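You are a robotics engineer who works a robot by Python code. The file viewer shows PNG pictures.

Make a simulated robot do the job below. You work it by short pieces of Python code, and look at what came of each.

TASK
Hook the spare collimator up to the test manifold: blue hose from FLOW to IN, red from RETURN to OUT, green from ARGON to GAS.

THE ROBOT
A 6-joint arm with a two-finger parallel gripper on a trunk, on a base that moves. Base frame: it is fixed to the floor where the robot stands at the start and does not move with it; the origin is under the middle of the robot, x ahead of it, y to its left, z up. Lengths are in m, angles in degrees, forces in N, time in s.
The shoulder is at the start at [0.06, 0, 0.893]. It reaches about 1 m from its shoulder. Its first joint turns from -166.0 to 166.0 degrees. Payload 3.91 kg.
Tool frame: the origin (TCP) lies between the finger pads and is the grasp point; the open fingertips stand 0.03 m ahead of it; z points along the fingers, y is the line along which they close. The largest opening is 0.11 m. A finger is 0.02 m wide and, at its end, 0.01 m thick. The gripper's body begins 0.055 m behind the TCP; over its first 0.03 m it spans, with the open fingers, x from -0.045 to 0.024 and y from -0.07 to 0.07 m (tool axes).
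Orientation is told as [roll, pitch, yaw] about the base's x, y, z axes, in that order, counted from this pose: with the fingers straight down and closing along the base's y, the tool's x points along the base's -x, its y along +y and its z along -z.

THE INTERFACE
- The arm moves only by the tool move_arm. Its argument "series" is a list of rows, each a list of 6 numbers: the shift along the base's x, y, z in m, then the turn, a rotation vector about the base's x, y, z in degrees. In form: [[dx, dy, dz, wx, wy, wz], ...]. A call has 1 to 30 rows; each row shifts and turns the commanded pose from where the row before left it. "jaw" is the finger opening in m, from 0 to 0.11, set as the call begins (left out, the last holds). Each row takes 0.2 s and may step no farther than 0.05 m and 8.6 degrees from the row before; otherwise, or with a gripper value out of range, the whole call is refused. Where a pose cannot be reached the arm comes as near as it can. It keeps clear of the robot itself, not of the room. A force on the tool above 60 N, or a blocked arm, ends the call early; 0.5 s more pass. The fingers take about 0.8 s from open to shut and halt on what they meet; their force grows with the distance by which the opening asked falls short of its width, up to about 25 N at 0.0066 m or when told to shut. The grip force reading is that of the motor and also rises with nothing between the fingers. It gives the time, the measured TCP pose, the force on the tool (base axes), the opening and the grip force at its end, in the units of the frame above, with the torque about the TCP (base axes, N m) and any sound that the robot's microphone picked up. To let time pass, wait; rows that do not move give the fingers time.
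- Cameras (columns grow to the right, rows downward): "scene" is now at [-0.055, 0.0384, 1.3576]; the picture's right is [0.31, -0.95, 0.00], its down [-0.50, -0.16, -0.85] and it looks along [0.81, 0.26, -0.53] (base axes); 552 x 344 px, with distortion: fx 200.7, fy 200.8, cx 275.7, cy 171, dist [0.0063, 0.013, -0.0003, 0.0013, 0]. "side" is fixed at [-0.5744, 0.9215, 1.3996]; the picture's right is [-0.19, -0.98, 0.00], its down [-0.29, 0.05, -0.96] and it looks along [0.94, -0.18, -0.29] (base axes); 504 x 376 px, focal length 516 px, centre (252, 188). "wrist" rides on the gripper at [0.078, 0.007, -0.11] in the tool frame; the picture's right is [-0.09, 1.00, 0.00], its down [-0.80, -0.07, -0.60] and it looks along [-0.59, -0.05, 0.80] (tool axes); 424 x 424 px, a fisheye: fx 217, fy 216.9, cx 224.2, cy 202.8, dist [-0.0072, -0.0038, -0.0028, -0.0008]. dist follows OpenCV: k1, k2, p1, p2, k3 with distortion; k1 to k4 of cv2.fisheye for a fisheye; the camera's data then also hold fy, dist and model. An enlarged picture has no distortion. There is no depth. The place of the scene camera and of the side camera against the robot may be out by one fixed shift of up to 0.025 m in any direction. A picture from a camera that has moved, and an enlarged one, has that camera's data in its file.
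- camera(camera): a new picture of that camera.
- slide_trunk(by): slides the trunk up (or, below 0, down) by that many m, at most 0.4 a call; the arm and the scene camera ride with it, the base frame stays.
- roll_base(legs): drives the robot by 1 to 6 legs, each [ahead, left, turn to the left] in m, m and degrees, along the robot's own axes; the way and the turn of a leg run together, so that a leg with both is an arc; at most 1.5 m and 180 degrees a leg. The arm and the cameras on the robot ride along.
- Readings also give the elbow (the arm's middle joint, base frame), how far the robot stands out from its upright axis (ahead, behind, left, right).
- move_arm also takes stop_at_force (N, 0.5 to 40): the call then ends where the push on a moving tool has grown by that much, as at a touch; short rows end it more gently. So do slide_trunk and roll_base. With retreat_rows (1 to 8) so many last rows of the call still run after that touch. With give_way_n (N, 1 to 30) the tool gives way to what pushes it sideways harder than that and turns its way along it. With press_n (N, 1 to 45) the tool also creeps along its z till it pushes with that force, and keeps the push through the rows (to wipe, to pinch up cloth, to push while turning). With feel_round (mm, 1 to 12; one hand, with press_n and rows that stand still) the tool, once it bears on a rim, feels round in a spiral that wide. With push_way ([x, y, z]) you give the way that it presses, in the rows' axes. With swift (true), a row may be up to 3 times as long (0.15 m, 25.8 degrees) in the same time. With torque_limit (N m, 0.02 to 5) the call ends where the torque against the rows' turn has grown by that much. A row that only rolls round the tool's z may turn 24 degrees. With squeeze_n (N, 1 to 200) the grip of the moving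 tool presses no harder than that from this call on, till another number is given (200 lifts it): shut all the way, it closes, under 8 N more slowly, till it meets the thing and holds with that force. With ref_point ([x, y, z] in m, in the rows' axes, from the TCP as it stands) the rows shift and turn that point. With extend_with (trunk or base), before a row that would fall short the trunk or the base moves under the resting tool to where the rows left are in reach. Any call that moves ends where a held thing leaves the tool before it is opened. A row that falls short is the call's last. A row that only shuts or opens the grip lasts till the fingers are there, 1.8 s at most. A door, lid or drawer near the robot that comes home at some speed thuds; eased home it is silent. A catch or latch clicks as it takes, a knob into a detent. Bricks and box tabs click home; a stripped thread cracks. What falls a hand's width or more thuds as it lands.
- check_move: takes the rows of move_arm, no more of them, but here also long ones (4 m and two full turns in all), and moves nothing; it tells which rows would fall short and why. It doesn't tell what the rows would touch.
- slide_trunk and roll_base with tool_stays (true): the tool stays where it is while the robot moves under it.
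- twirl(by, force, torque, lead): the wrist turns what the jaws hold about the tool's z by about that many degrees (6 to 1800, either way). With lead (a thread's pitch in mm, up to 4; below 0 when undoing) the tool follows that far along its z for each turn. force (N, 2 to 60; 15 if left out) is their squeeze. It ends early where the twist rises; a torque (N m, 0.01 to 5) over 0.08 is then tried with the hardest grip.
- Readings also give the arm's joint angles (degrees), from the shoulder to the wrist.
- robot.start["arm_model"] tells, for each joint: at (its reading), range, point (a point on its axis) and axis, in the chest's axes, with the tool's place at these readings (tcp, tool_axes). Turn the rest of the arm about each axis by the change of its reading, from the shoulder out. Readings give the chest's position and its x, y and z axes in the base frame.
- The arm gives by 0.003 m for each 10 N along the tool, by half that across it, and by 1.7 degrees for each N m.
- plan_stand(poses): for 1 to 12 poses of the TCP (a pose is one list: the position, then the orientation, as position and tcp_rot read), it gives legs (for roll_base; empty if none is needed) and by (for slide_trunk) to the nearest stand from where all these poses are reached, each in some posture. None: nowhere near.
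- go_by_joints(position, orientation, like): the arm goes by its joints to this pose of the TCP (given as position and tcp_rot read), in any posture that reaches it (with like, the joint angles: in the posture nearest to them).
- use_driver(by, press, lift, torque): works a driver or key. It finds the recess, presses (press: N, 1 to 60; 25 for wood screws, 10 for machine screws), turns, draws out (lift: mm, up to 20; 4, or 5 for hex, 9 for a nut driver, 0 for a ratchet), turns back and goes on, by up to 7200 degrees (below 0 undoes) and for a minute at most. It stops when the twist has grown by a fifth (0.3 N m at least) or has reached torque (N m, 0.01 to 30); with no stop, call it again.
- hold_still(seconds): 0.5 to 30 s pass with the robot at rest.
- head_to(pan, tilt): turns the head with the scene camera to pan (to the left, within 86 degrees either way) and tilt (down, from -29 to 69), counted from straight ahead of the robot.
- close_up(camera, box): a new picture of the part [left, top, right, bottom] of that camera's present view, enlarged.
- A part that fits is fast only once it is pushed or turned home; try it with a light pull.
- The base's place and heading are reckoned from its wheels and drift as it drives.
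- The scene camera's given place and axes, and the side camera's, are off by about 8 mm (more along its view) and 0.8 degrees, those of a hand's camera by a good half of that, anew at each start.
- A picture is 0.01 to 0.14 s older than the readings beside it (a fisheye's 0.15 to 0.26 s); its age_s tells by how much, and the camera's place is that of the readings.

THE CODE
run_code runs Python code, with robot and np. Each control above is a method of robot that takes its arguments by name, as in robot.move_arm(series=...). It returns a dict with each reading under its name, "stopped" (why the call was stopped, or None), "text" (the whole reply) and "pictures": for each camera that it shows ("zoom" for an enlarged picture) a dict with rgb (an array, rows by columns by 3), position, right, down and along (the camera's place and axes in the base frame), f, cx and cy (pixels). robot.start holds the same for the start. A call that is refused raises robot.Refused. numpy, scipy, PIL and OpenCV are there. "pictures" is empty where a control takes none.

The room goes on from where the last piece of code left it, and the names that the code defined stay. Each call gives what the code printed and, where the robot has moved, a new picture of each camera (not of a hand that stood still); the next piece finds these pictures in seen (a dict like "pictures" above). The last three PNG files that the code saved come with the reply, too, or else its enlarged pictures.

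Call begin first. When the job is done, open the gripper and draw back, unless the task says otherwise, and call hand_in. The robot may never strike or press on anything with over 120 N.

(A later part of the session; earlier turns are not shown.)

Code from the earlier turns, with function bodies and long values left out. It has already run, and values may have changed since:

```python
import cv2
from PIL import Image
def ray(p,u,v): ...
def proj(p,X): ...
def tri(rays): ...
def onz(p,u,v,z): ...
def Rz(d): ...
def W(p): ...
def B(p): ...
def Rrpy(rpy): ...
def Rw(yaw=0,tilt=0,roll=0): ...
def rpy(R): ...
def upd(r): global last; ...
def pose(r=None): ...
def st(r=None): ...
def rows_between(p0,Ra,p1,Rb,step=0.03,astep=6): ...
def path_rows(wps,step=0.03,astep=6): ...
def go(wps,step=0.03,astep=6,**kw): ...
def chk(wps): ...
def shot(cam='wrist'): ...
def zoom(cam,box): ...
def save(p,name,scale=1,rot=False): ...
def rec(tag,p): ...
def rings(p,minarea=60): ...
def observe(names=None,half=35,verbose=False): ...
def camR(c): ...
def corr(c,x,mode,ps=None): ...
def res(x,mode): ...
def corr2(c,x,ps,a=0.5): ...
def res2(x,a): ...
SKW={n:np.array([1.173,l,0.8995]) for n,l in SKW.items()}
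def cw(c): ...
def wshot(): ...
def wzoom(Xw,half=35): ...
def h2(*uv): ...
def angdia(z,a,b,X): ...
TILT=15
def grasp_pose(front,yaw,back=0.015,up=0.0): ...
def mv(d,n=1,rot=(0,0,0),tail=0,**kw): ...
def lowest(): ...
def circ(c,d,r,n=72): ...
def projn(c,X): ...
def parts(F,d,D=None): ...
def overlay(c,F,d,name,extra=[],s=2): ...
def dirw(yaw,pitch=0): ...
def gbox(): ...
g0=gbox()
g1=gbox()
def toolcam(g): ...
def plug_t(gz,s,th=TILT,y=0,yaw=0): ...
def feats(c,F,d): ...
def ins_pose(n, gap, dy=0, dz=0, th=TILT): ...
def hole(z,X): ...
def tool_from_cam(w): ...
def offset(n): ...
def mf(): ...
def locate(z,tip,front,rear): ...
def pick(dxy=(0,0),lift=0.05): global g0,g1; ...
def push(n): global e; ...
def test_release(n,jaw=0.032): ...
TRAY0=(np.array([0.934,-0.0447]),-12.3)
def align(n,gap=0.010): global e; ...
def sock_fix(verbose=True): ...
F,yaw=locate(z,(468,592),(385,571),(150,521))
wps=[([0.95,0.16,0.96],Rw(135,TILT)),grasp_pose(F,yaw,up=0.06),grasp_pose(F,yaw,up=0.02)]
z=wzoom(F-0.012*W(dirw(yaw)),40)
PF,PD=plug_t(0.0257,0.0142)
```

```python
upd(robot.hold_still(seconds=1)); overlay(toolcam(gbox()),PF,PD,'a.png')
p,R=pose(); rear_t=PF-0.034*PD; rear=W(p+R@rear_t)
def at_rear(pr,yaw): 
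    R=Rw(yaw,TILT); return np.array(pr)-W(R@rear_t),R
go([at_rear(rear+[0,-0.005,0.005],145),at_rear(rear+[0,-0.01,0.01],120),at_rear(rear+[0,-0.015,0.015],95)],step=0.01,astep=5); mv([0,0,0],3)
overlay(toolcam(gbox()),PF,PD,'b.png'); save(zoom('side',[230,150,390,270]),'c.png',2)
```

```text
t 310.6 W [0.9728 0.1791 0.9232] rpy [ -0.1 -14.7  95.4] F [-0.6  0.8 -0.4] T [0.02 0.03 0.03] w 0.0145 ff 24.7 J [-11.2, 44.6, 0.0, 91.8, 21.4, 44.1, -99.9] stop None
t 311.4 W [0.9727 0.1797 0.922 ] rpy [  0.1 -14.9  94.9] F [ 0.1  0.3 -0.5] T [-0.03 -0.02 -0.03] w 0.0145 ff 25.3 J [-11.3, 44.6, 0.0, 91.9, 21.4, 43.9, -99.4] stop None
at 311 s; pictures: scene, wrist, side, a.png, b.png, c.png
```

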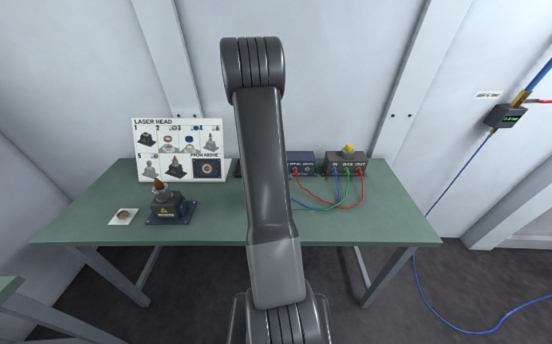

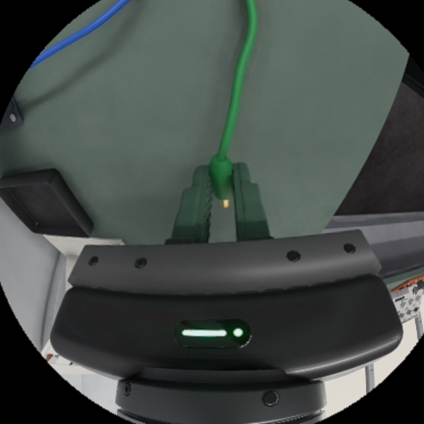

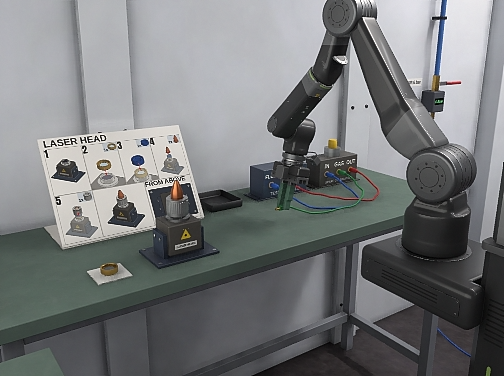

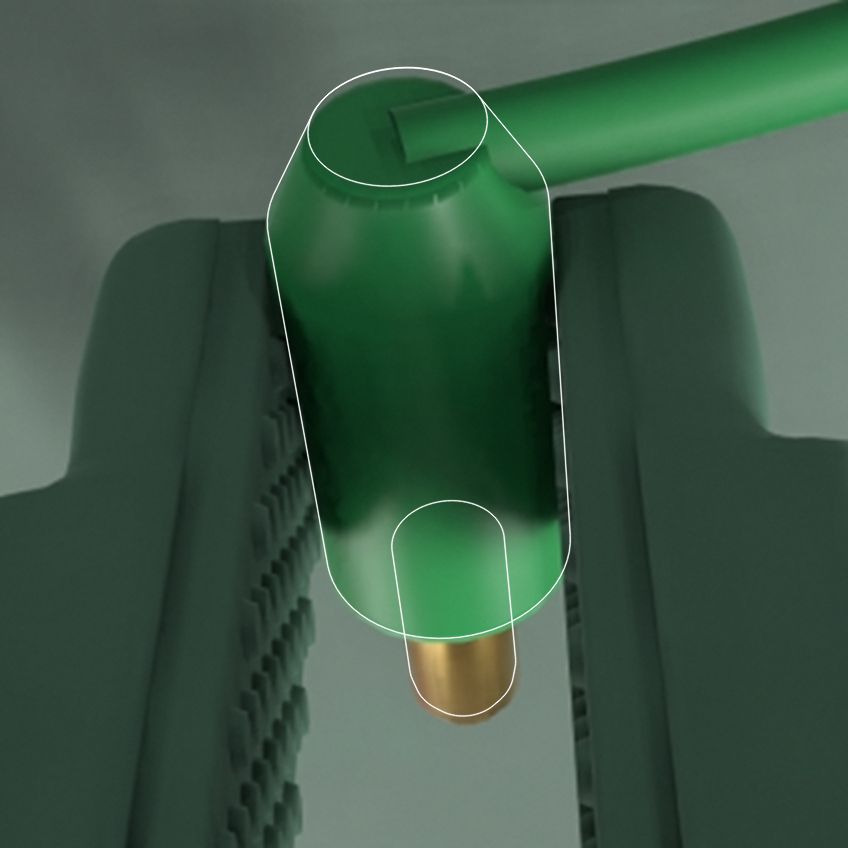

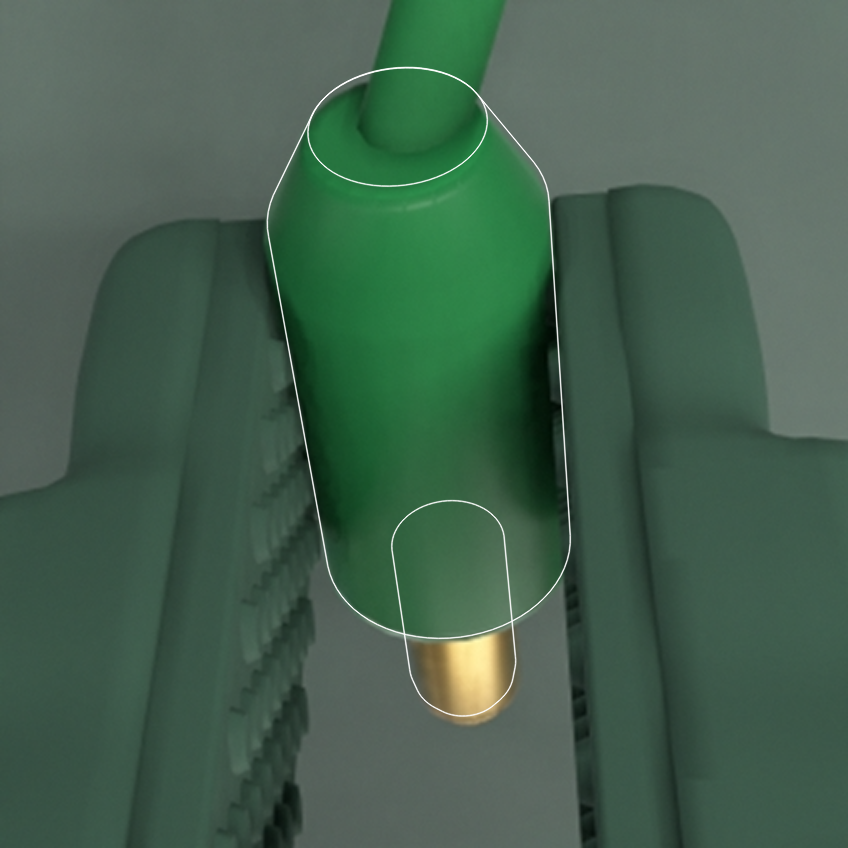

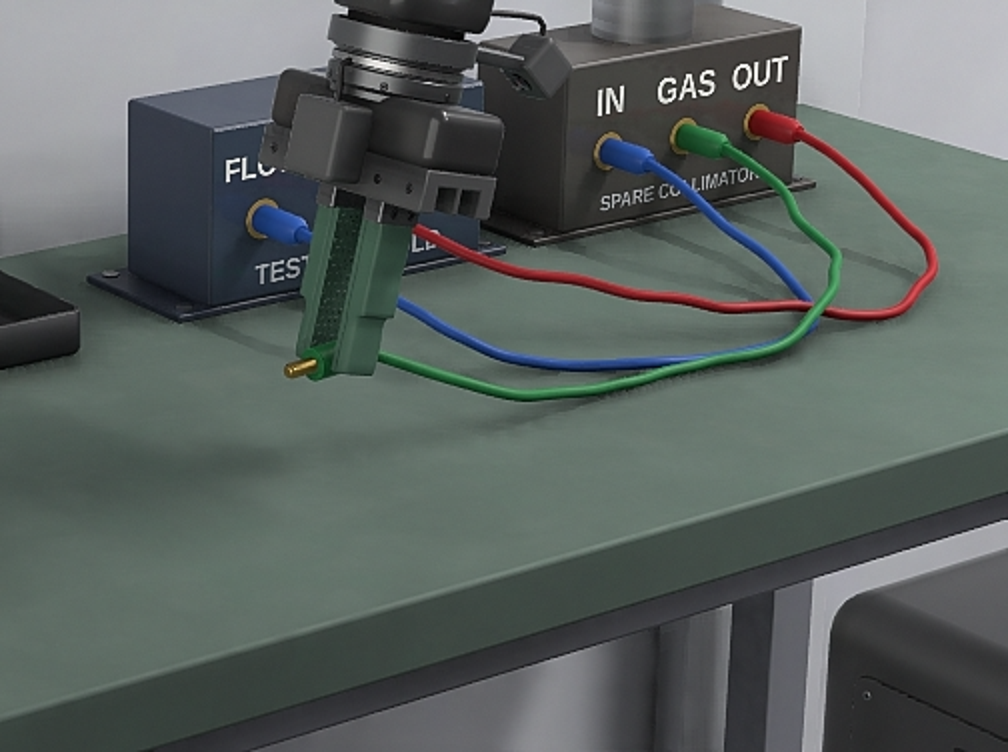

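```python
PF,PD=plug_t(0.0257,0.0144)
go([([1.03,0.12,1.0],Rw(70,TILT)),([1.08,0.03,1.04],Rw(30,TILT)),([1.095,-0.04,1.02],Rw(0,TILT)),ins_pose('ARGON',0.03,dz=0.025),ins_pose('ARGON',0.02,dz=0.001)],step=0.012,astep=4); mv([0,0,0],2)
e=offset('ARGON'); overlay(toolcam(gbox()),PF,PD,'b.png'); save(zoom('side',[230,140,400,268]),'c.png',2)
```

```text
t 319.7 W [ 1.1157 -0.0421  0.9263] rpy [ -0.1 -14.8   0.4] F [ 0.5 -0.2  0.2] T [-0.04 -0.02  0.04] w 0.0145 ff 24.9 J [7.4, 53.0, 0.0, 75.1, 3.4, 37.2, -10.5] stop None
t 320.1 W [ 1.1157 -0.0421  0.9263] rpy [ -0.1 -14.8   0.4] F [ 0.2 -0.1 -0.3] T [ 0.01 -0.02 -0.02] w 0.0145 ff 25.3 J [7.4, 53.0, 0.0, 75.1, 3.4, 37.2, -10.5] stop None
ARGON socket - tip (mm) [19.79  0.42 -1.73] yaw,pitch [ 0.4 -0.2]
at 320 s; pictures: scene, wrist, side, b.png, c.png
```

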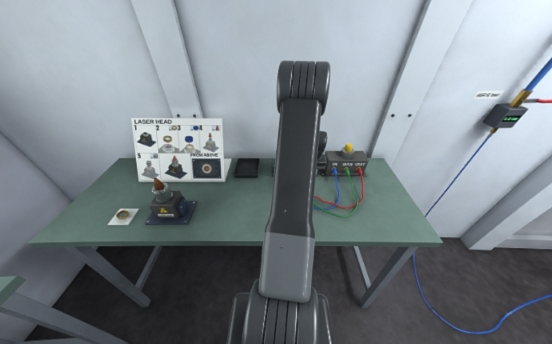

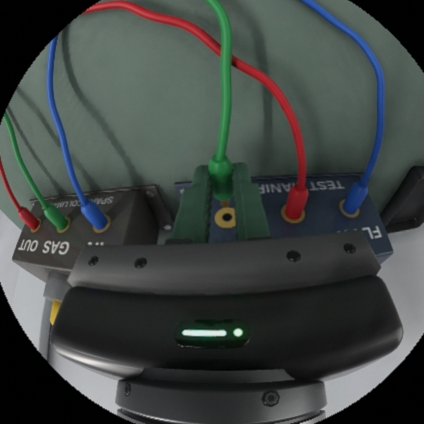

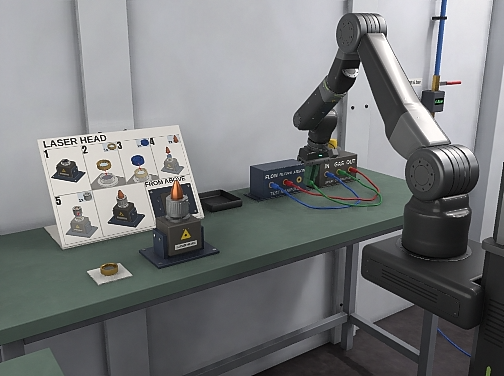

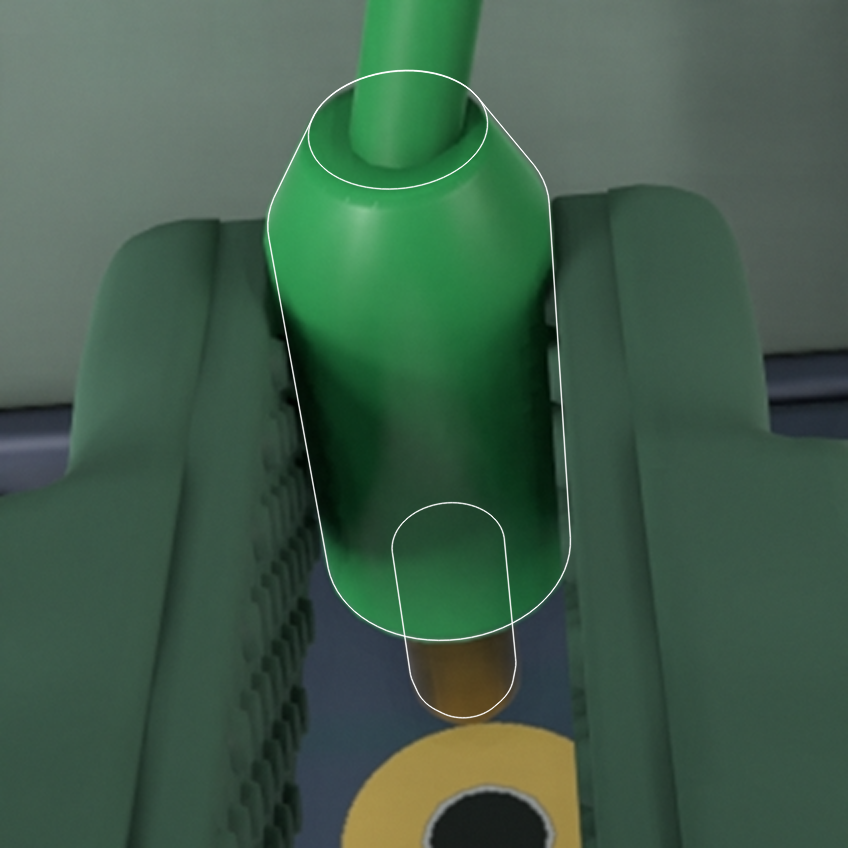

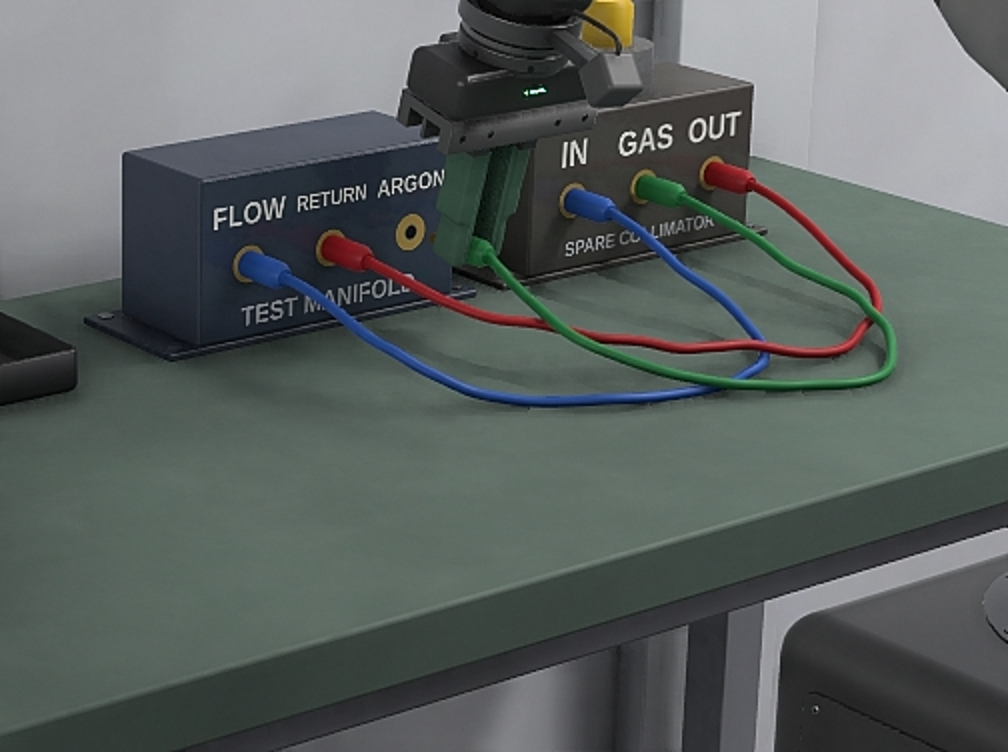

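```python
align('ARGON',gap=0.011); save(gbox(),'a.png',2); ok=push('ARGON'); save(gbox(),'b.png',2)
```

```text
ARGON socket - tip (mm) [19.79  0.42 -1.73] yaw,pitch [ 0.4 -0.2]
t 321.0 W [ 1.1247 -0.0409  0.9248] rpy [  0.  -14.7   0.4] F [-0.5 -1.  -0.6] T [ 0.01 -0.01 -0.02] w 0.0145 ff 24.5 J [7.3, 54.1, 0.0, 73.3, 3.3, 38.0, -10.3] stop None
ARGON socket - tip (mm) [11.28  0.15  0.44] yaw,pitch [ 0.4 -0.2]
t 321.9 W [ 1.1239 -0.0408  0.925 ] rpy [  0.  -14.7   0.4] F [0.4 0.  1.1] T [-0.02 -0.02  0.  ] w 0.0145 ff 25.2 J [7.2, 53.9, 0.0, 73.3, 3.3, 38.1, -10.2] stop None
ARGON socket - tip (mm) [11.44 -0.56 -1.22] yaw,pitch [ 0.4 -0.3]
t 322.8 W [ 1.1245 -0.0419  0.9235] rpy [  0.  -14.7   0.4] F [0.5 0.4 0.3] T [ 0.   -0.02  0.  ] w 0.0145 ff 25.0 J [7.3, 54.0, 0.0, 73.3, 3.3, 38.0, -10.2] stop None
ARGON socket - tip (mm) [11.08 -0.11  0.16] yaw,pitch [ 0.4 -0.3]
t 324.7 W [ 1.1407 -0.0411  0.9249] rpy [  0.1 -14.6   0.4] F [-5.1  1.4  3.3] T [0.   0.   0.01] w 0.0145 ff 24.9 J [7.1, 55.6, 0.0, 69.7, 3.2, 40.2, -10.0] stop None
t 325.4 W [ 1.1408 -0.0412  0.9249] rpy [  0.1 -14.6   0.4] F [-4.4  0.8  2.8] T [ 0.07 -0.02  0.03] w 0.0145 ff 24.7 J [7.1, 55.6, 0.0, 69.6, 3.2, 40.2, -10.0] stop None
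[-4.6  0.9  3.4]
ARGON socket - tip (mm) [-4.49  0.09 -0.2 ] yaw,pitch [ 0.4 -0.4]
NOT IN
at 325 s; pictures: scene, wrist, side, a.png, b.png
```

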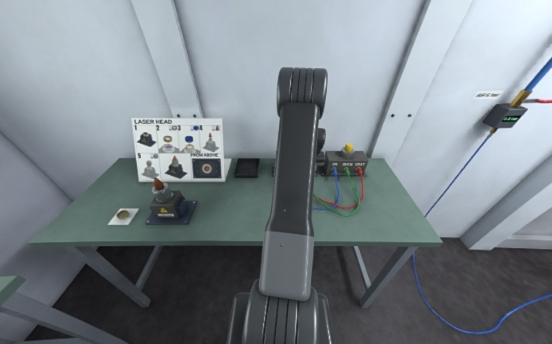

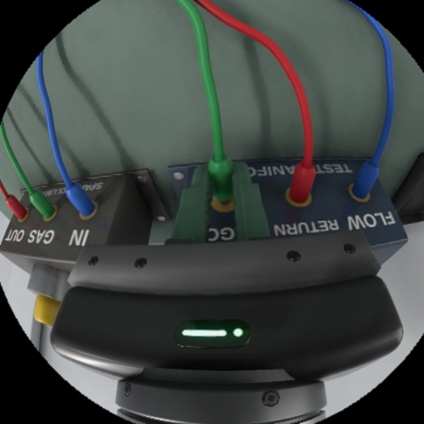

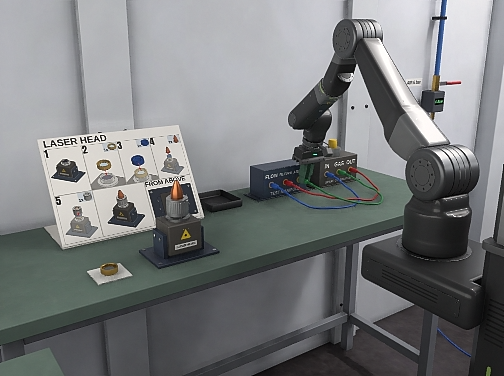

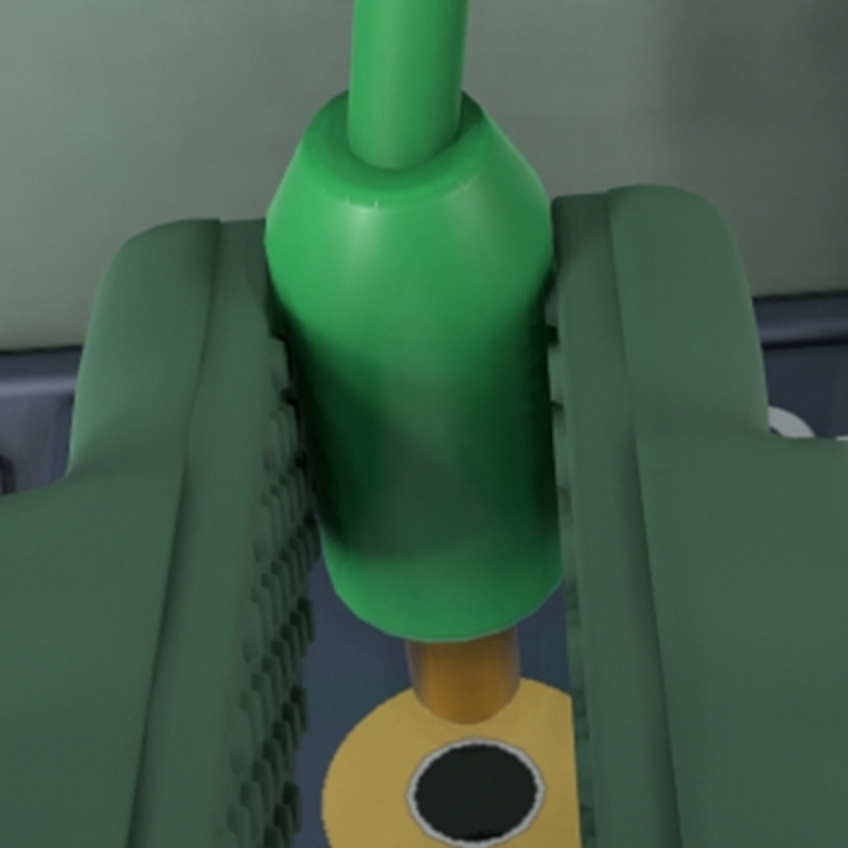

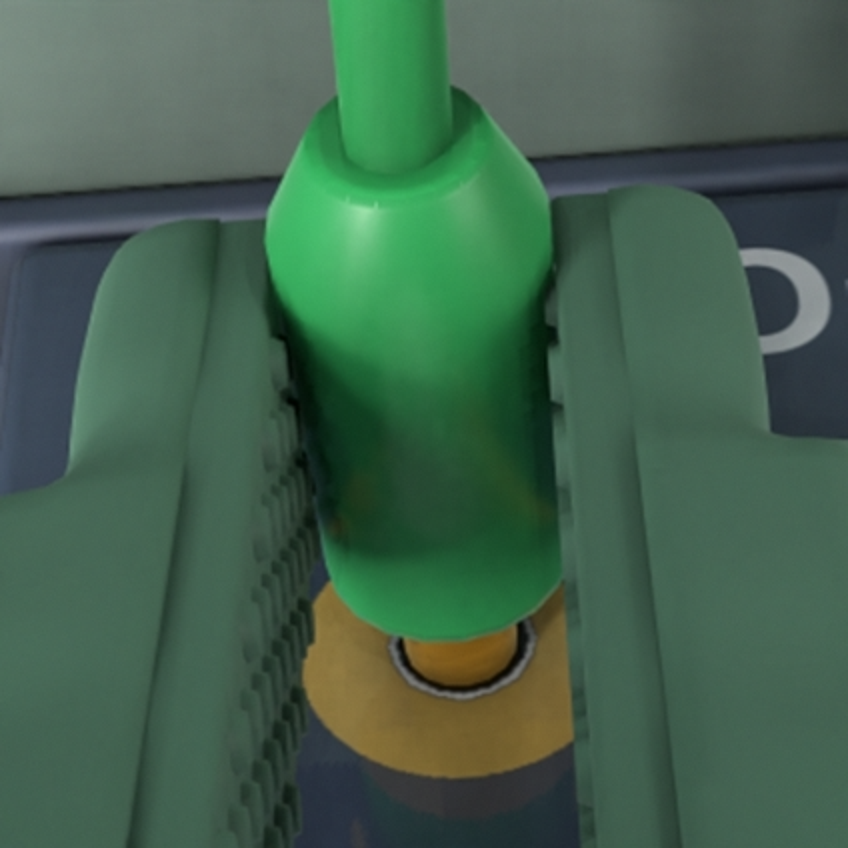

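```python
mv([0.001,0.0001,0.0006],1,tail=3); print(mf())
r=mv([0.0145,0,0],13,stop_at_force=14); r=mv([0,0,0],3); print(mf()); e=offset('ARGON'); save(gbox(),'b.png',2)
```

```text
t 326.3 W [ 1.1427 -0.0417  0.9252] rpy [  0.1 -14.6   0.4] F [-2.8  1.5  0.5] T [0.02 0.01 0.02] w 0.0145 ff 25.1 J [7.1, 55.7, 0.0, 69.3, 3.1, 40.4, -9.9] stop None
[-2.4  0.6  1.2]
t 329.6 W [ 1.1515 -0.04    0.9269] rpy [  0.2 -14.2   0.4] F [-4.4  1.2  2.4] T [-0.02  0.03 -0.03] w 0.0145 ff 24.3 J [7.0, 56.6, 0.0, 67.2, 3.1, 42.0, -9.6] stop stopped in row 13: the force on the tool changed by as much as was asked; the commanded pose now lies on the row's line, as far along as the tool got heard=snap
t 330.3 W [ 1.1514 -0.04    0.9269] rpy [  0.4 -14.3   0.5] F [-6.3  0.5 -0.1] T [ 0.02  0.1  -0.01] w 0.0145 ff 25.2 J [7.0, 56.6, 0.0, 67.3, 3.2, 41.9, -9.8] stop None
[-5.1  0.5  0.5]
ARGON socket - tip (mm) [-15.69  -0.22  -1.2 ] yaw,pitch [ 0.5 -0.6]
at 330 s; pictures: scene, wrist, side, b.png
```

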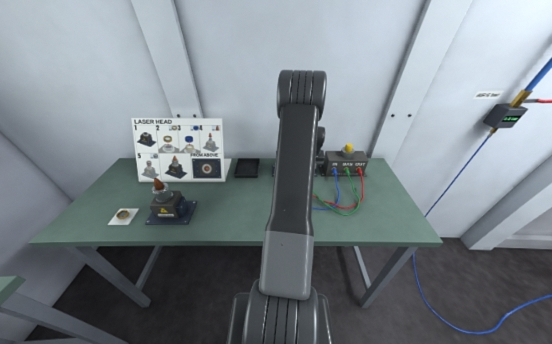

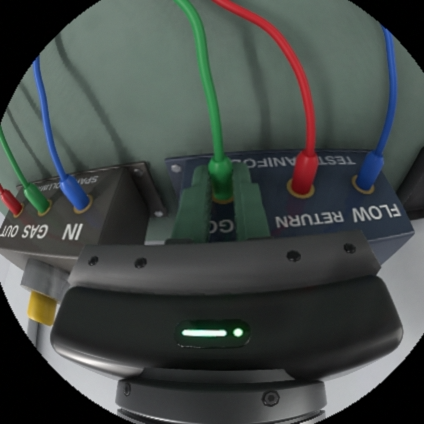

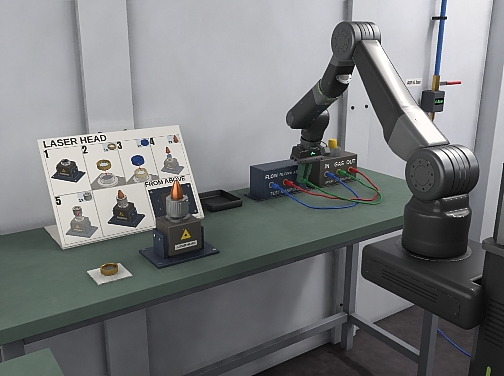

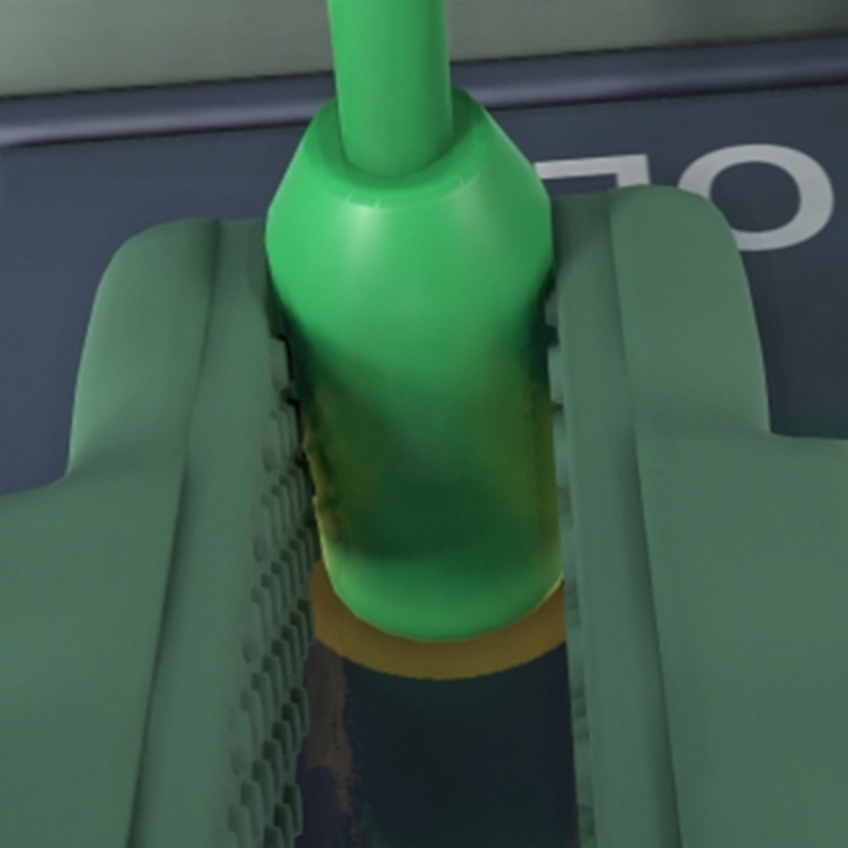

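```python
for i in range(4):
    if mf()[0]>2.2: break
    mv([-min(0.002,max(0.0006,(3.2-mf()[0])*0.00035)),0,0],1,tail=3); print(mf())
save(gbox(),'c.png',1)
mv([(mf()[0]+1)*0.0004+0.0003,0,0],1,tail=3); print(mf())
mv([0,0,0],1,tail=2,jaw=0.03); mv([-0.012,0,0.045],3)
save(wzoom(SKW['ARGON']-[0.012,0,0],40),'a.png',2)
go([([1.08,-0.05,1.05],Rw(0,10)),([1.06,-0.06,1.08],Rw(0,0))]); mv([0,0,0],3)
wL=cw(zoom('wrist',[90,10,350,230])); 
def draw_tray(c,ctr,yaw,name,s=2,z=0.875):
    im=cv2.resize(np.asarray(c['rgb'],np.uint8),None,fx=s,fy=s,interpolation=cv2.INTER_CUBIC)
    Rr=Rz(yaw)[:2,:2]; pts=[B(np.r_[ctr+Rr@np.array(q),z]) for q in [(0.0675,0.059),(0.0675,-0.059),(-0.0675,-0.059),(-0.0675,0.059)]]
    cv2.polylines(im,[np.int32([(proj(c,p)+0.5)*s for p in pts])],True,(255,255,0),1,cv2.LINE_AA); Image.fromarray(im).save(name)
draw_tray(wL,*TRAY0,'b.png',z=0.853)
```

```text
t 331.2 W [ 1.1513 -0.0401  0.9266] rpy [  0.2 -14.8   0.4] F [ 2.3  1.2 -0.4] T [ 0.01 -0.08  0.03] w 0.0145 ff 25.4 J [7.0, 56.4, 0.0, 67.8, 3.3, 41.1, -9.9] stop None
[ 1.2  0.6 -0.6]
t 332.1 W [ 1.1512 -0.0401  0.9266] rpy [  0.3 -14.8   0.4] F [ 3.1  1.4 -1.5] T [ 0.04 -0.07  0.06] w 0.0145 ff 25.4 J [7.0, 56.3, 0.0, 67.9, 3.4, 41.1, -10.0] stop None
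[ 2.9  1.  -1.1]
t 333.0 W [ 1.1513 -0.0401  0.9267] rpy [  0.3 -14.8   0.4] F [-0.3  0.9  0.2] T [ 0.   -0.02  0.02] w 0.0145 ff 25.0 J [7.0, 56.4, 0.0, 67.7, 3.4, 41.2, -9.9] stop None
[ 0.5  1.5 -0.8]
t 334.2 W [ 1.1512 -0.0404  0.9268] rpy [  0.3 -14.7  -0.2] F [-0.5  0.1 -0.1] T [-0.04  0.02 -0.02] w 0.0298 ff 0.0 J [7.0, 56.4, 0.0, 67.7, 3.2, 41.3, -9.3] stop None
t 335.2 W [ 1.1396 -0.0421  0.9703] rpy [  0.3 -14.7  -0.2] F [-0.5  0.6 -0.3] T [0. 0. 0.] w 0.0298 ff 0.0 J [7.2, 51.4, 0.0, 69.2, 3.0, 44.8, -9.2] stop None
t 337.0 W [ 1.0602 -0.0601  1.0799] rpy [ 0.1 -0.1  0.5] F [ 0.4  0.2 -0.7] T [-0.02 -0.01  0.02] w 0.0298 ff 0.1 J [9.3, 40.5, 0.0, 68.6, 0.1, 70.8, -10.0] stop None
t 337.8 W [ 1.0603 -0.0605  1.0802] rpy [ 0.1 -0.1  0.5] F [-0.5 -0.1 -0.5] T [0.   0.01 0.02] w 0.0298 ff 0.2 J [9.3, 40.5, 0.0, 68.5, 0.1, 70.8, -10.0] stop None
at 338 s; pictures: scene, wrist, side, c.png, a.png, b.png
```

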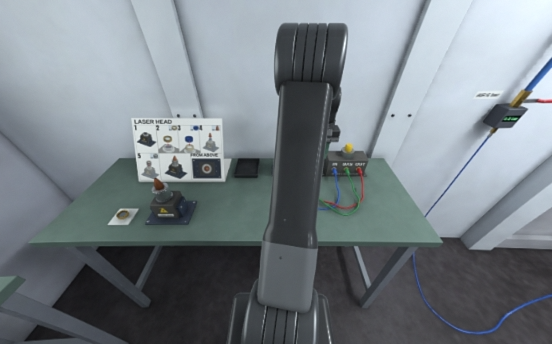

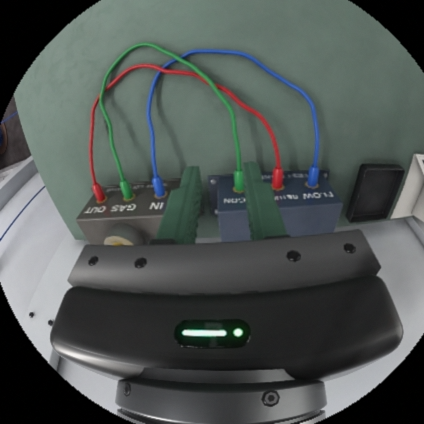

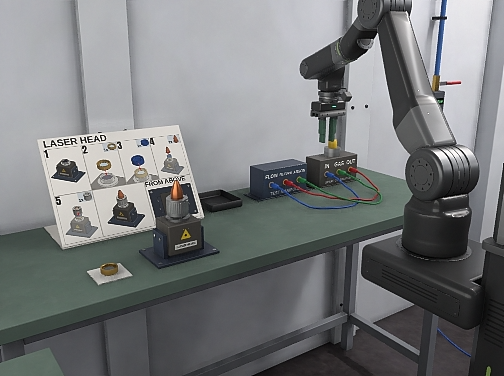

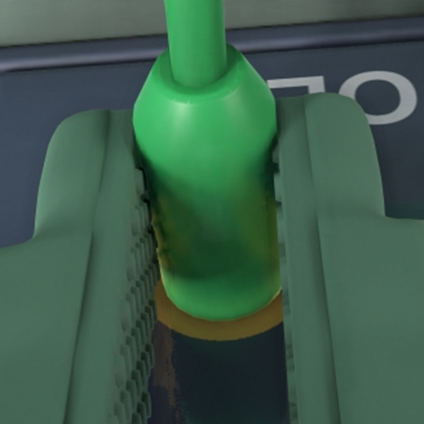

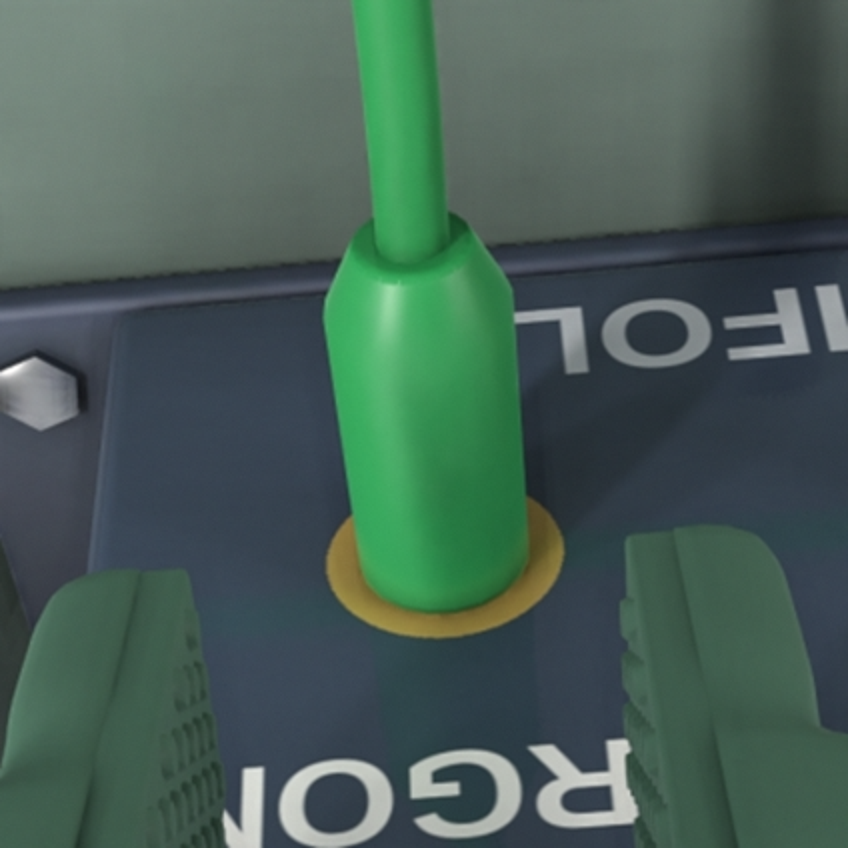

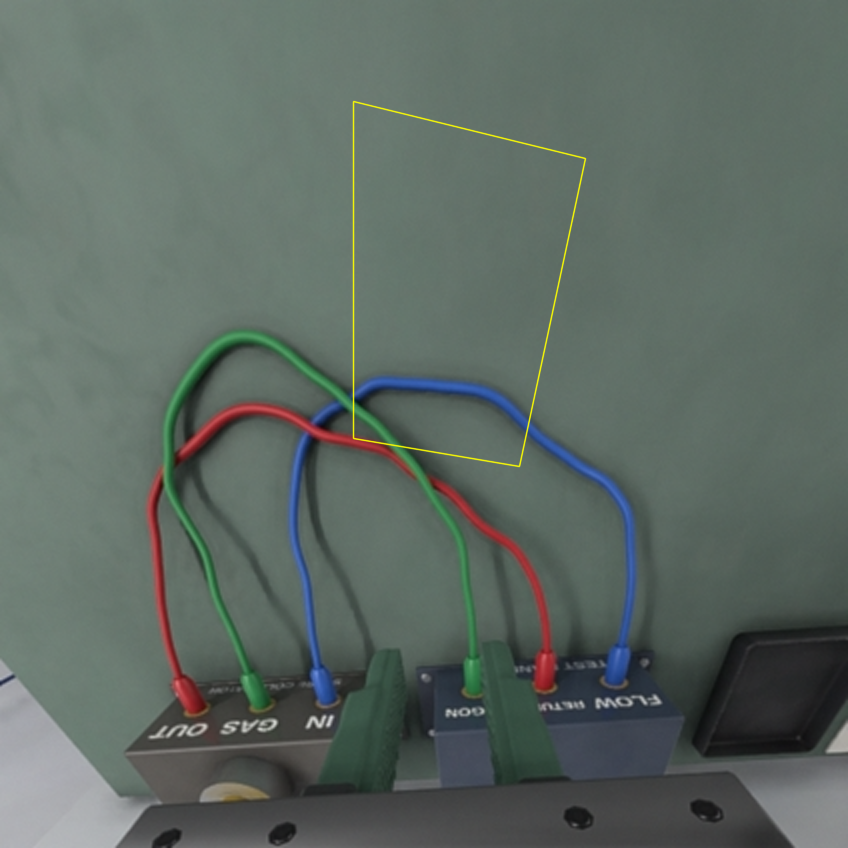

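```python
go([([1.12,0.2,1.06],Rw(0,0)),([1.228,0.204,1.0],Rw(0,0)),([1.228,0.204,0.925],Rw(0,0))],jaw=0.028); mv([0,0,0],2)
z=wzoom([1.228,0.204,0.875],70); save(z,'a.png',2)
```

```text
t 341.7 W [1.2282 0.2044 0.9257] rpy [-0.4  0.1 -0.1] F [-0.7  0.7  0.2] T [0.   0.01 0.03] w 0.0276 ff 0.1 J [-14.0, 70.3, 0.0, 36.4, -0.4, 73.3, 14.1] stop None
t 342.1 W [1.2282 0.2044 0.9258] rpy [-0.4  0.1 -0.1] F [ 0.7 -0.1  0.1] T [-0.03 -0.01  0.01] w 0.0276 ff 0.0 J [-14.0, 70.3, 0.0, 36.4, -0.4, 73.3, 14.1] stop None
at 342 s; pictures: scene, wrist, side, a.png
```

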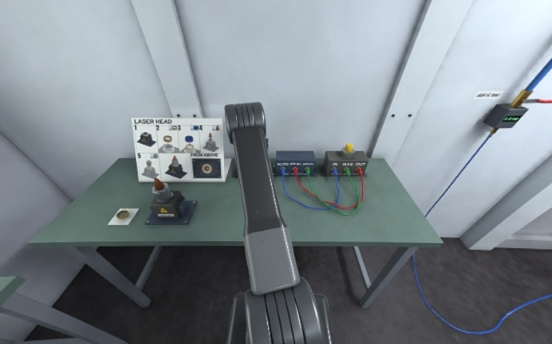

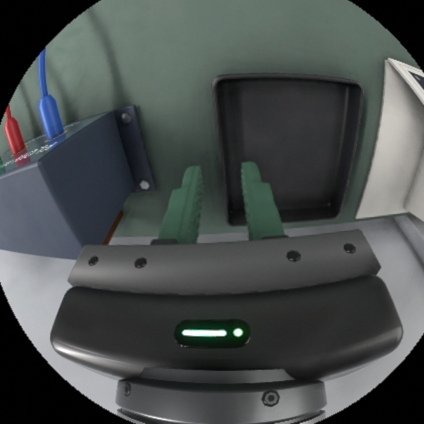

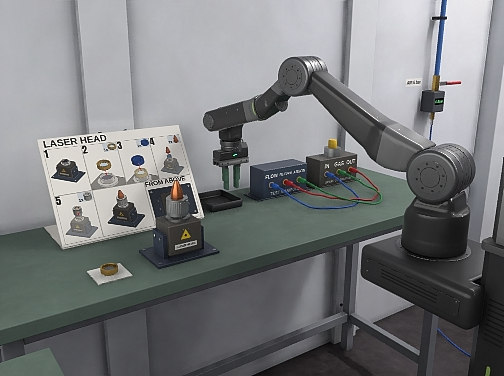

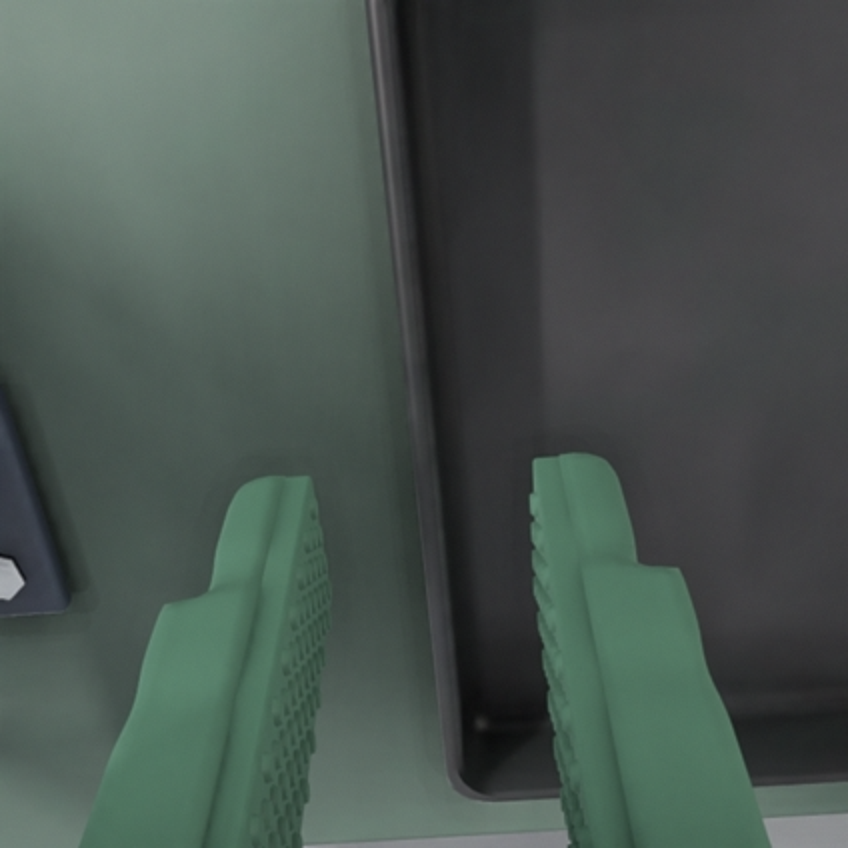

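```python
mv([0,0,-0.018],2); mv([0,0,0.889-pose()[0][2]],5,stop_at_force=4)
mv([0,0,0],1,tail=2,jaw=0.0); zg=pose()[0][2]
def tray_pose(ctr,yaw,z):
    p=np.array(ctr)-Rz(yaw)[:2,:2]@[0,0.0575]; return np.r_[p,z],Rw(yaw,0)
go([([1.228,0.204,0.96],Rw(0,0)),([0.93,0.2,0.96],Rw(0,0)),tray_pose([0.878,-0.033],-11,0.95),tray_pose([0.878,-0.033],-11,zg+0.012)],step=0.022); mv([0,0,0],2)
save(zoom('side',[260,140,420,260]),'a.png',2)
```

```text
t 343.0 W [1.2275 0.2045 0.9069] rpy [-0.4  0.1 -0.1] F [-0.3 -0.4 -0.2] T [ 0.01 -0.02  0.01] w 0.0276 ff 0.1 J [-14.0, 71.7, 0.0, 36.7, -0.4, 71.8, 14.0] stop None
t 345.1 W [1.2276 0.2029 0.8885] rpy [-0.4  0.1 -0.1] F [0.6 1.1 0. ] T [-0.02  0.01 -0.01] w 0.0276 ff 0.1 J [-13.9, 73.1, 0.0, 36.8, -0.4, 70.2, 14.0] stop None
t 346.3 W [1.2276 0.2031 0.8887] rpy [-0.4  0.2 -0.1] F [ 0.2 -0.7 -0.3] T [ 0.06 -0.01 -0.01] w 0.0025 ff 25.1 J [-13.9, 73.1, 0.0, 36.7, -0.3, 70.3, 13.9] stop None
t 354.8 W [ 0.8664 -0.0873  0.8994] rpy [  0.1   0.2 -10.9] F [ 0.1 -0.6 -0.5] T [-0.02 -0.01  0.  ] w 0.0025 ff 25.4 J [18.1, 42.7, 0.0, 106.8, 0.2, 30.5, -7.6] stop None
t 355.3 W [ 0.8666 -0.089   0.8998] rpy [  0.1   0.2 -10.9] F [ 0.3  1.7 -1.3] T [-0.06  0.01  0.  ] w 0.0025 ff 24.9 J [18.1, 42.6, 0.0, 106.9, 0.2, 30.5, -7.7] stop None
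at 355 s; pictures: scene, wrist, side, a.png
```

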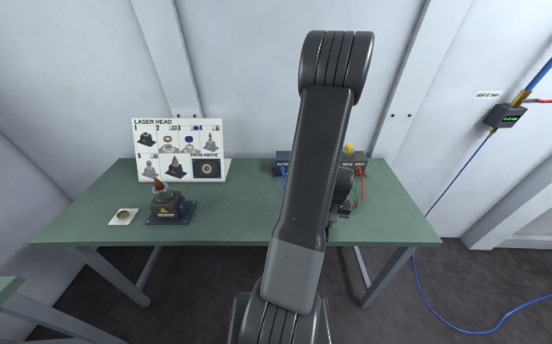

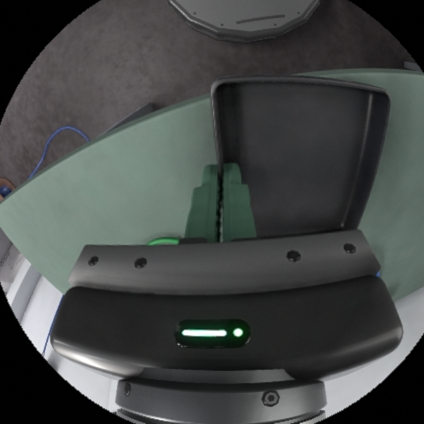

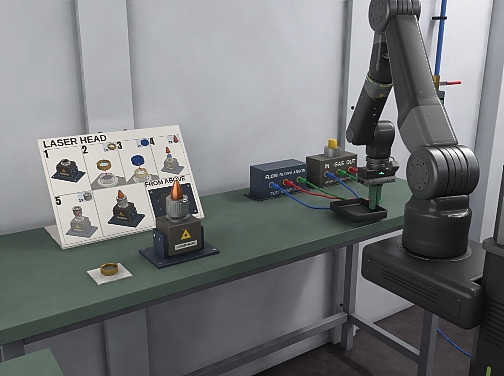

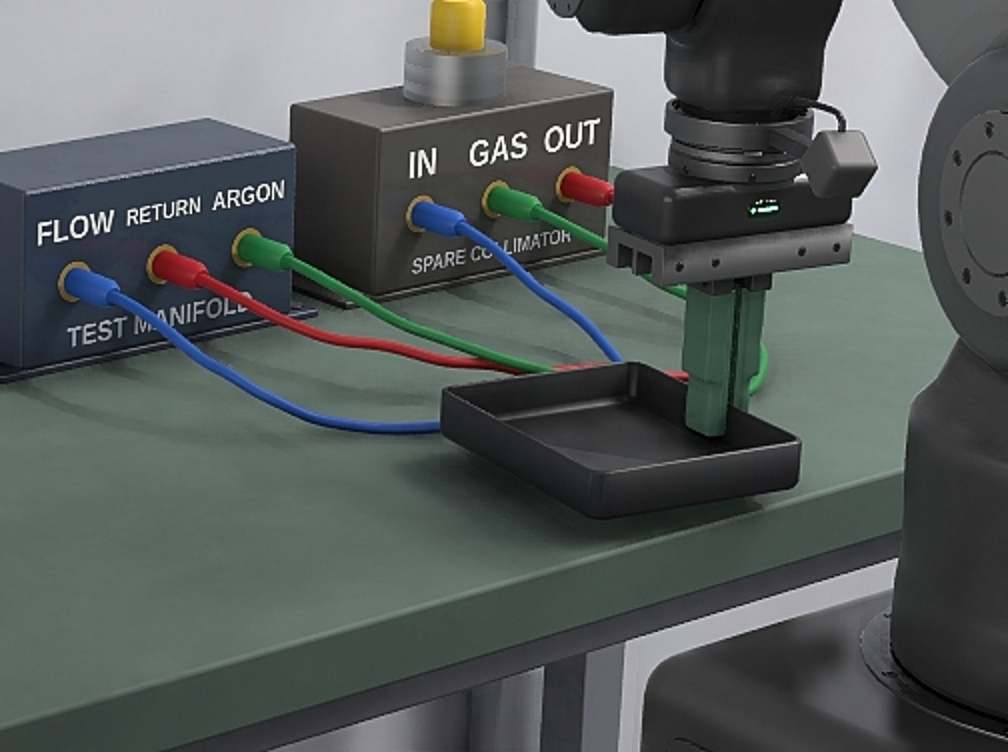

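```python
mv([0,0,-0.016],8,stop_at_force=2.5); mv([0,0,0.0007],1,tail=2); print(mf())
mv([0.056,-0.008,0],14,stop_at_force=4); mv([0,0,0],3); print(mf())
save(zoom('side',[260,140,420,260]),'a.png',2)
```

```text
t 357.4 W [ 0.8662 -0.0872  0.888 ] rpy [  0.2   0.2 -10.9] F [ 0.4  0.6 -0.9] T [-0.09  0.03 -0.01] w 0.0025 ff 25.0 J [18.2, 44.3, 0.0, 106.9, 0.3, 28.9, -7.7] stop stopped in row 8: the force on the tool changed by as much as was asked; the commanded pose now lies on the row's line, as far along as the tool got
t 358.1 W [ 0.8663 -0.0872  0.8881] rpy [  0.1   0.2 -10.9] F [ 0.6  0.5 -0.4] T [-0.04  0.03 -0.02] w 0.0025 ff 24.6 J [18.1, 44.3, 0.0, 106.9, 0.2, 28.9, -7.7] stop None
[-0.4  0.1 -1.4]
t 361.4 W [ 0.9225 -0.0962  0.8894] rpy [  0.2  -0.3 -11.4] F [-1.1  0.4 -0.1] T [-0.05  0.06  0.02] w 0.0025 ff 24.7 J [17.0, 47.4, 0.0, 97.7, 0.4, 34.6, -6.2] stop None
t 362.1 W [ 0.9228 -0.096   0.8894] rpy [  0.2  -0.2 -11.5] F [-1.7 -0.1 -0.8] T [-0.04  0.05 -0.01] w 0.0025 ff 25.1 J [17.0, 47.4, 0.0, 97.7, 0.4, 34.6, -6.1] stop None
[-1.3 -0.2 -0.9]
at 362 s; pictures: scene, wrist, side, a.png
```

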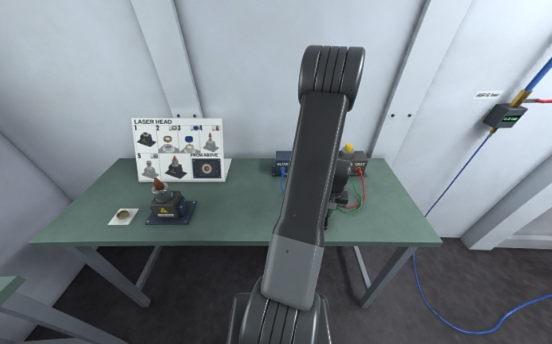

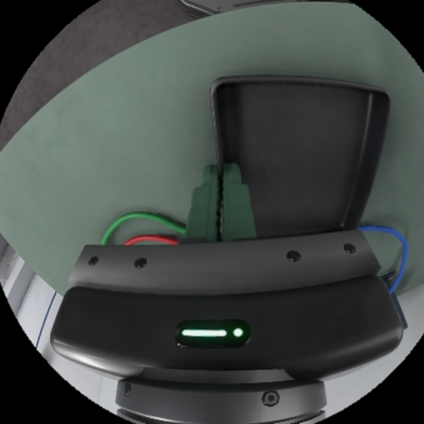

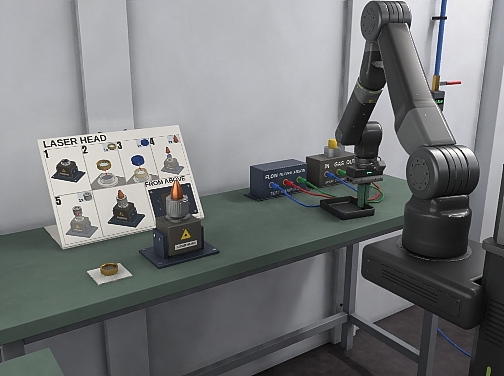

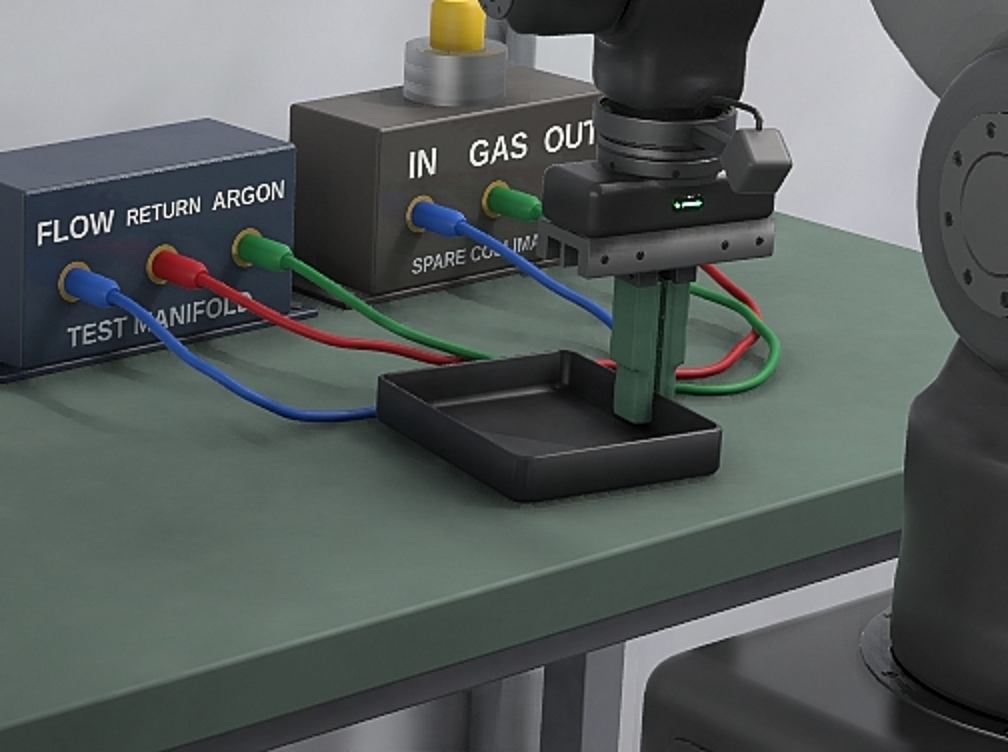

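```python
mv([0.010,-0.002,0],4,stop_at_force=3); r=upd(robot.hold_still(seconds=2)); print(mf())
mv([-0.018,0.002,0],6); r=upd(robot.hold_still(seconds=2)); print(mf())
save(zoom('side',[260,140,420,260]),'a.png',2)
```

```text
t 363.3 W [ 0.9324 -0.0991  0.8894] rpy [  0.2  -0.3 -11.3] F [-1.1 -0.3  0.2] T [-0.02  0.04  0.01] w 0.0025 ff 25.3 J [16.9, 48.1, 0.0, 95.9, 0.4, 35.7, -6.1] stop None
[-1.2 -0.1 -0.6]
t 366.8 W [ 0.9141 -0.097   0.8879] rpy [  0.2  -0.3 -11.3] F [-0.7  1.1 -0.3] T [-0.06  0.08  0.01] w 0.0025 ff 25.0 J [17.3, 47.0, 0.0, 98.9, 0.4, 33.8, -6.5] stop None
[-0.4 -0.1 -0.3]
at 369 s; pictures: scene, wrist, side, a.png
```

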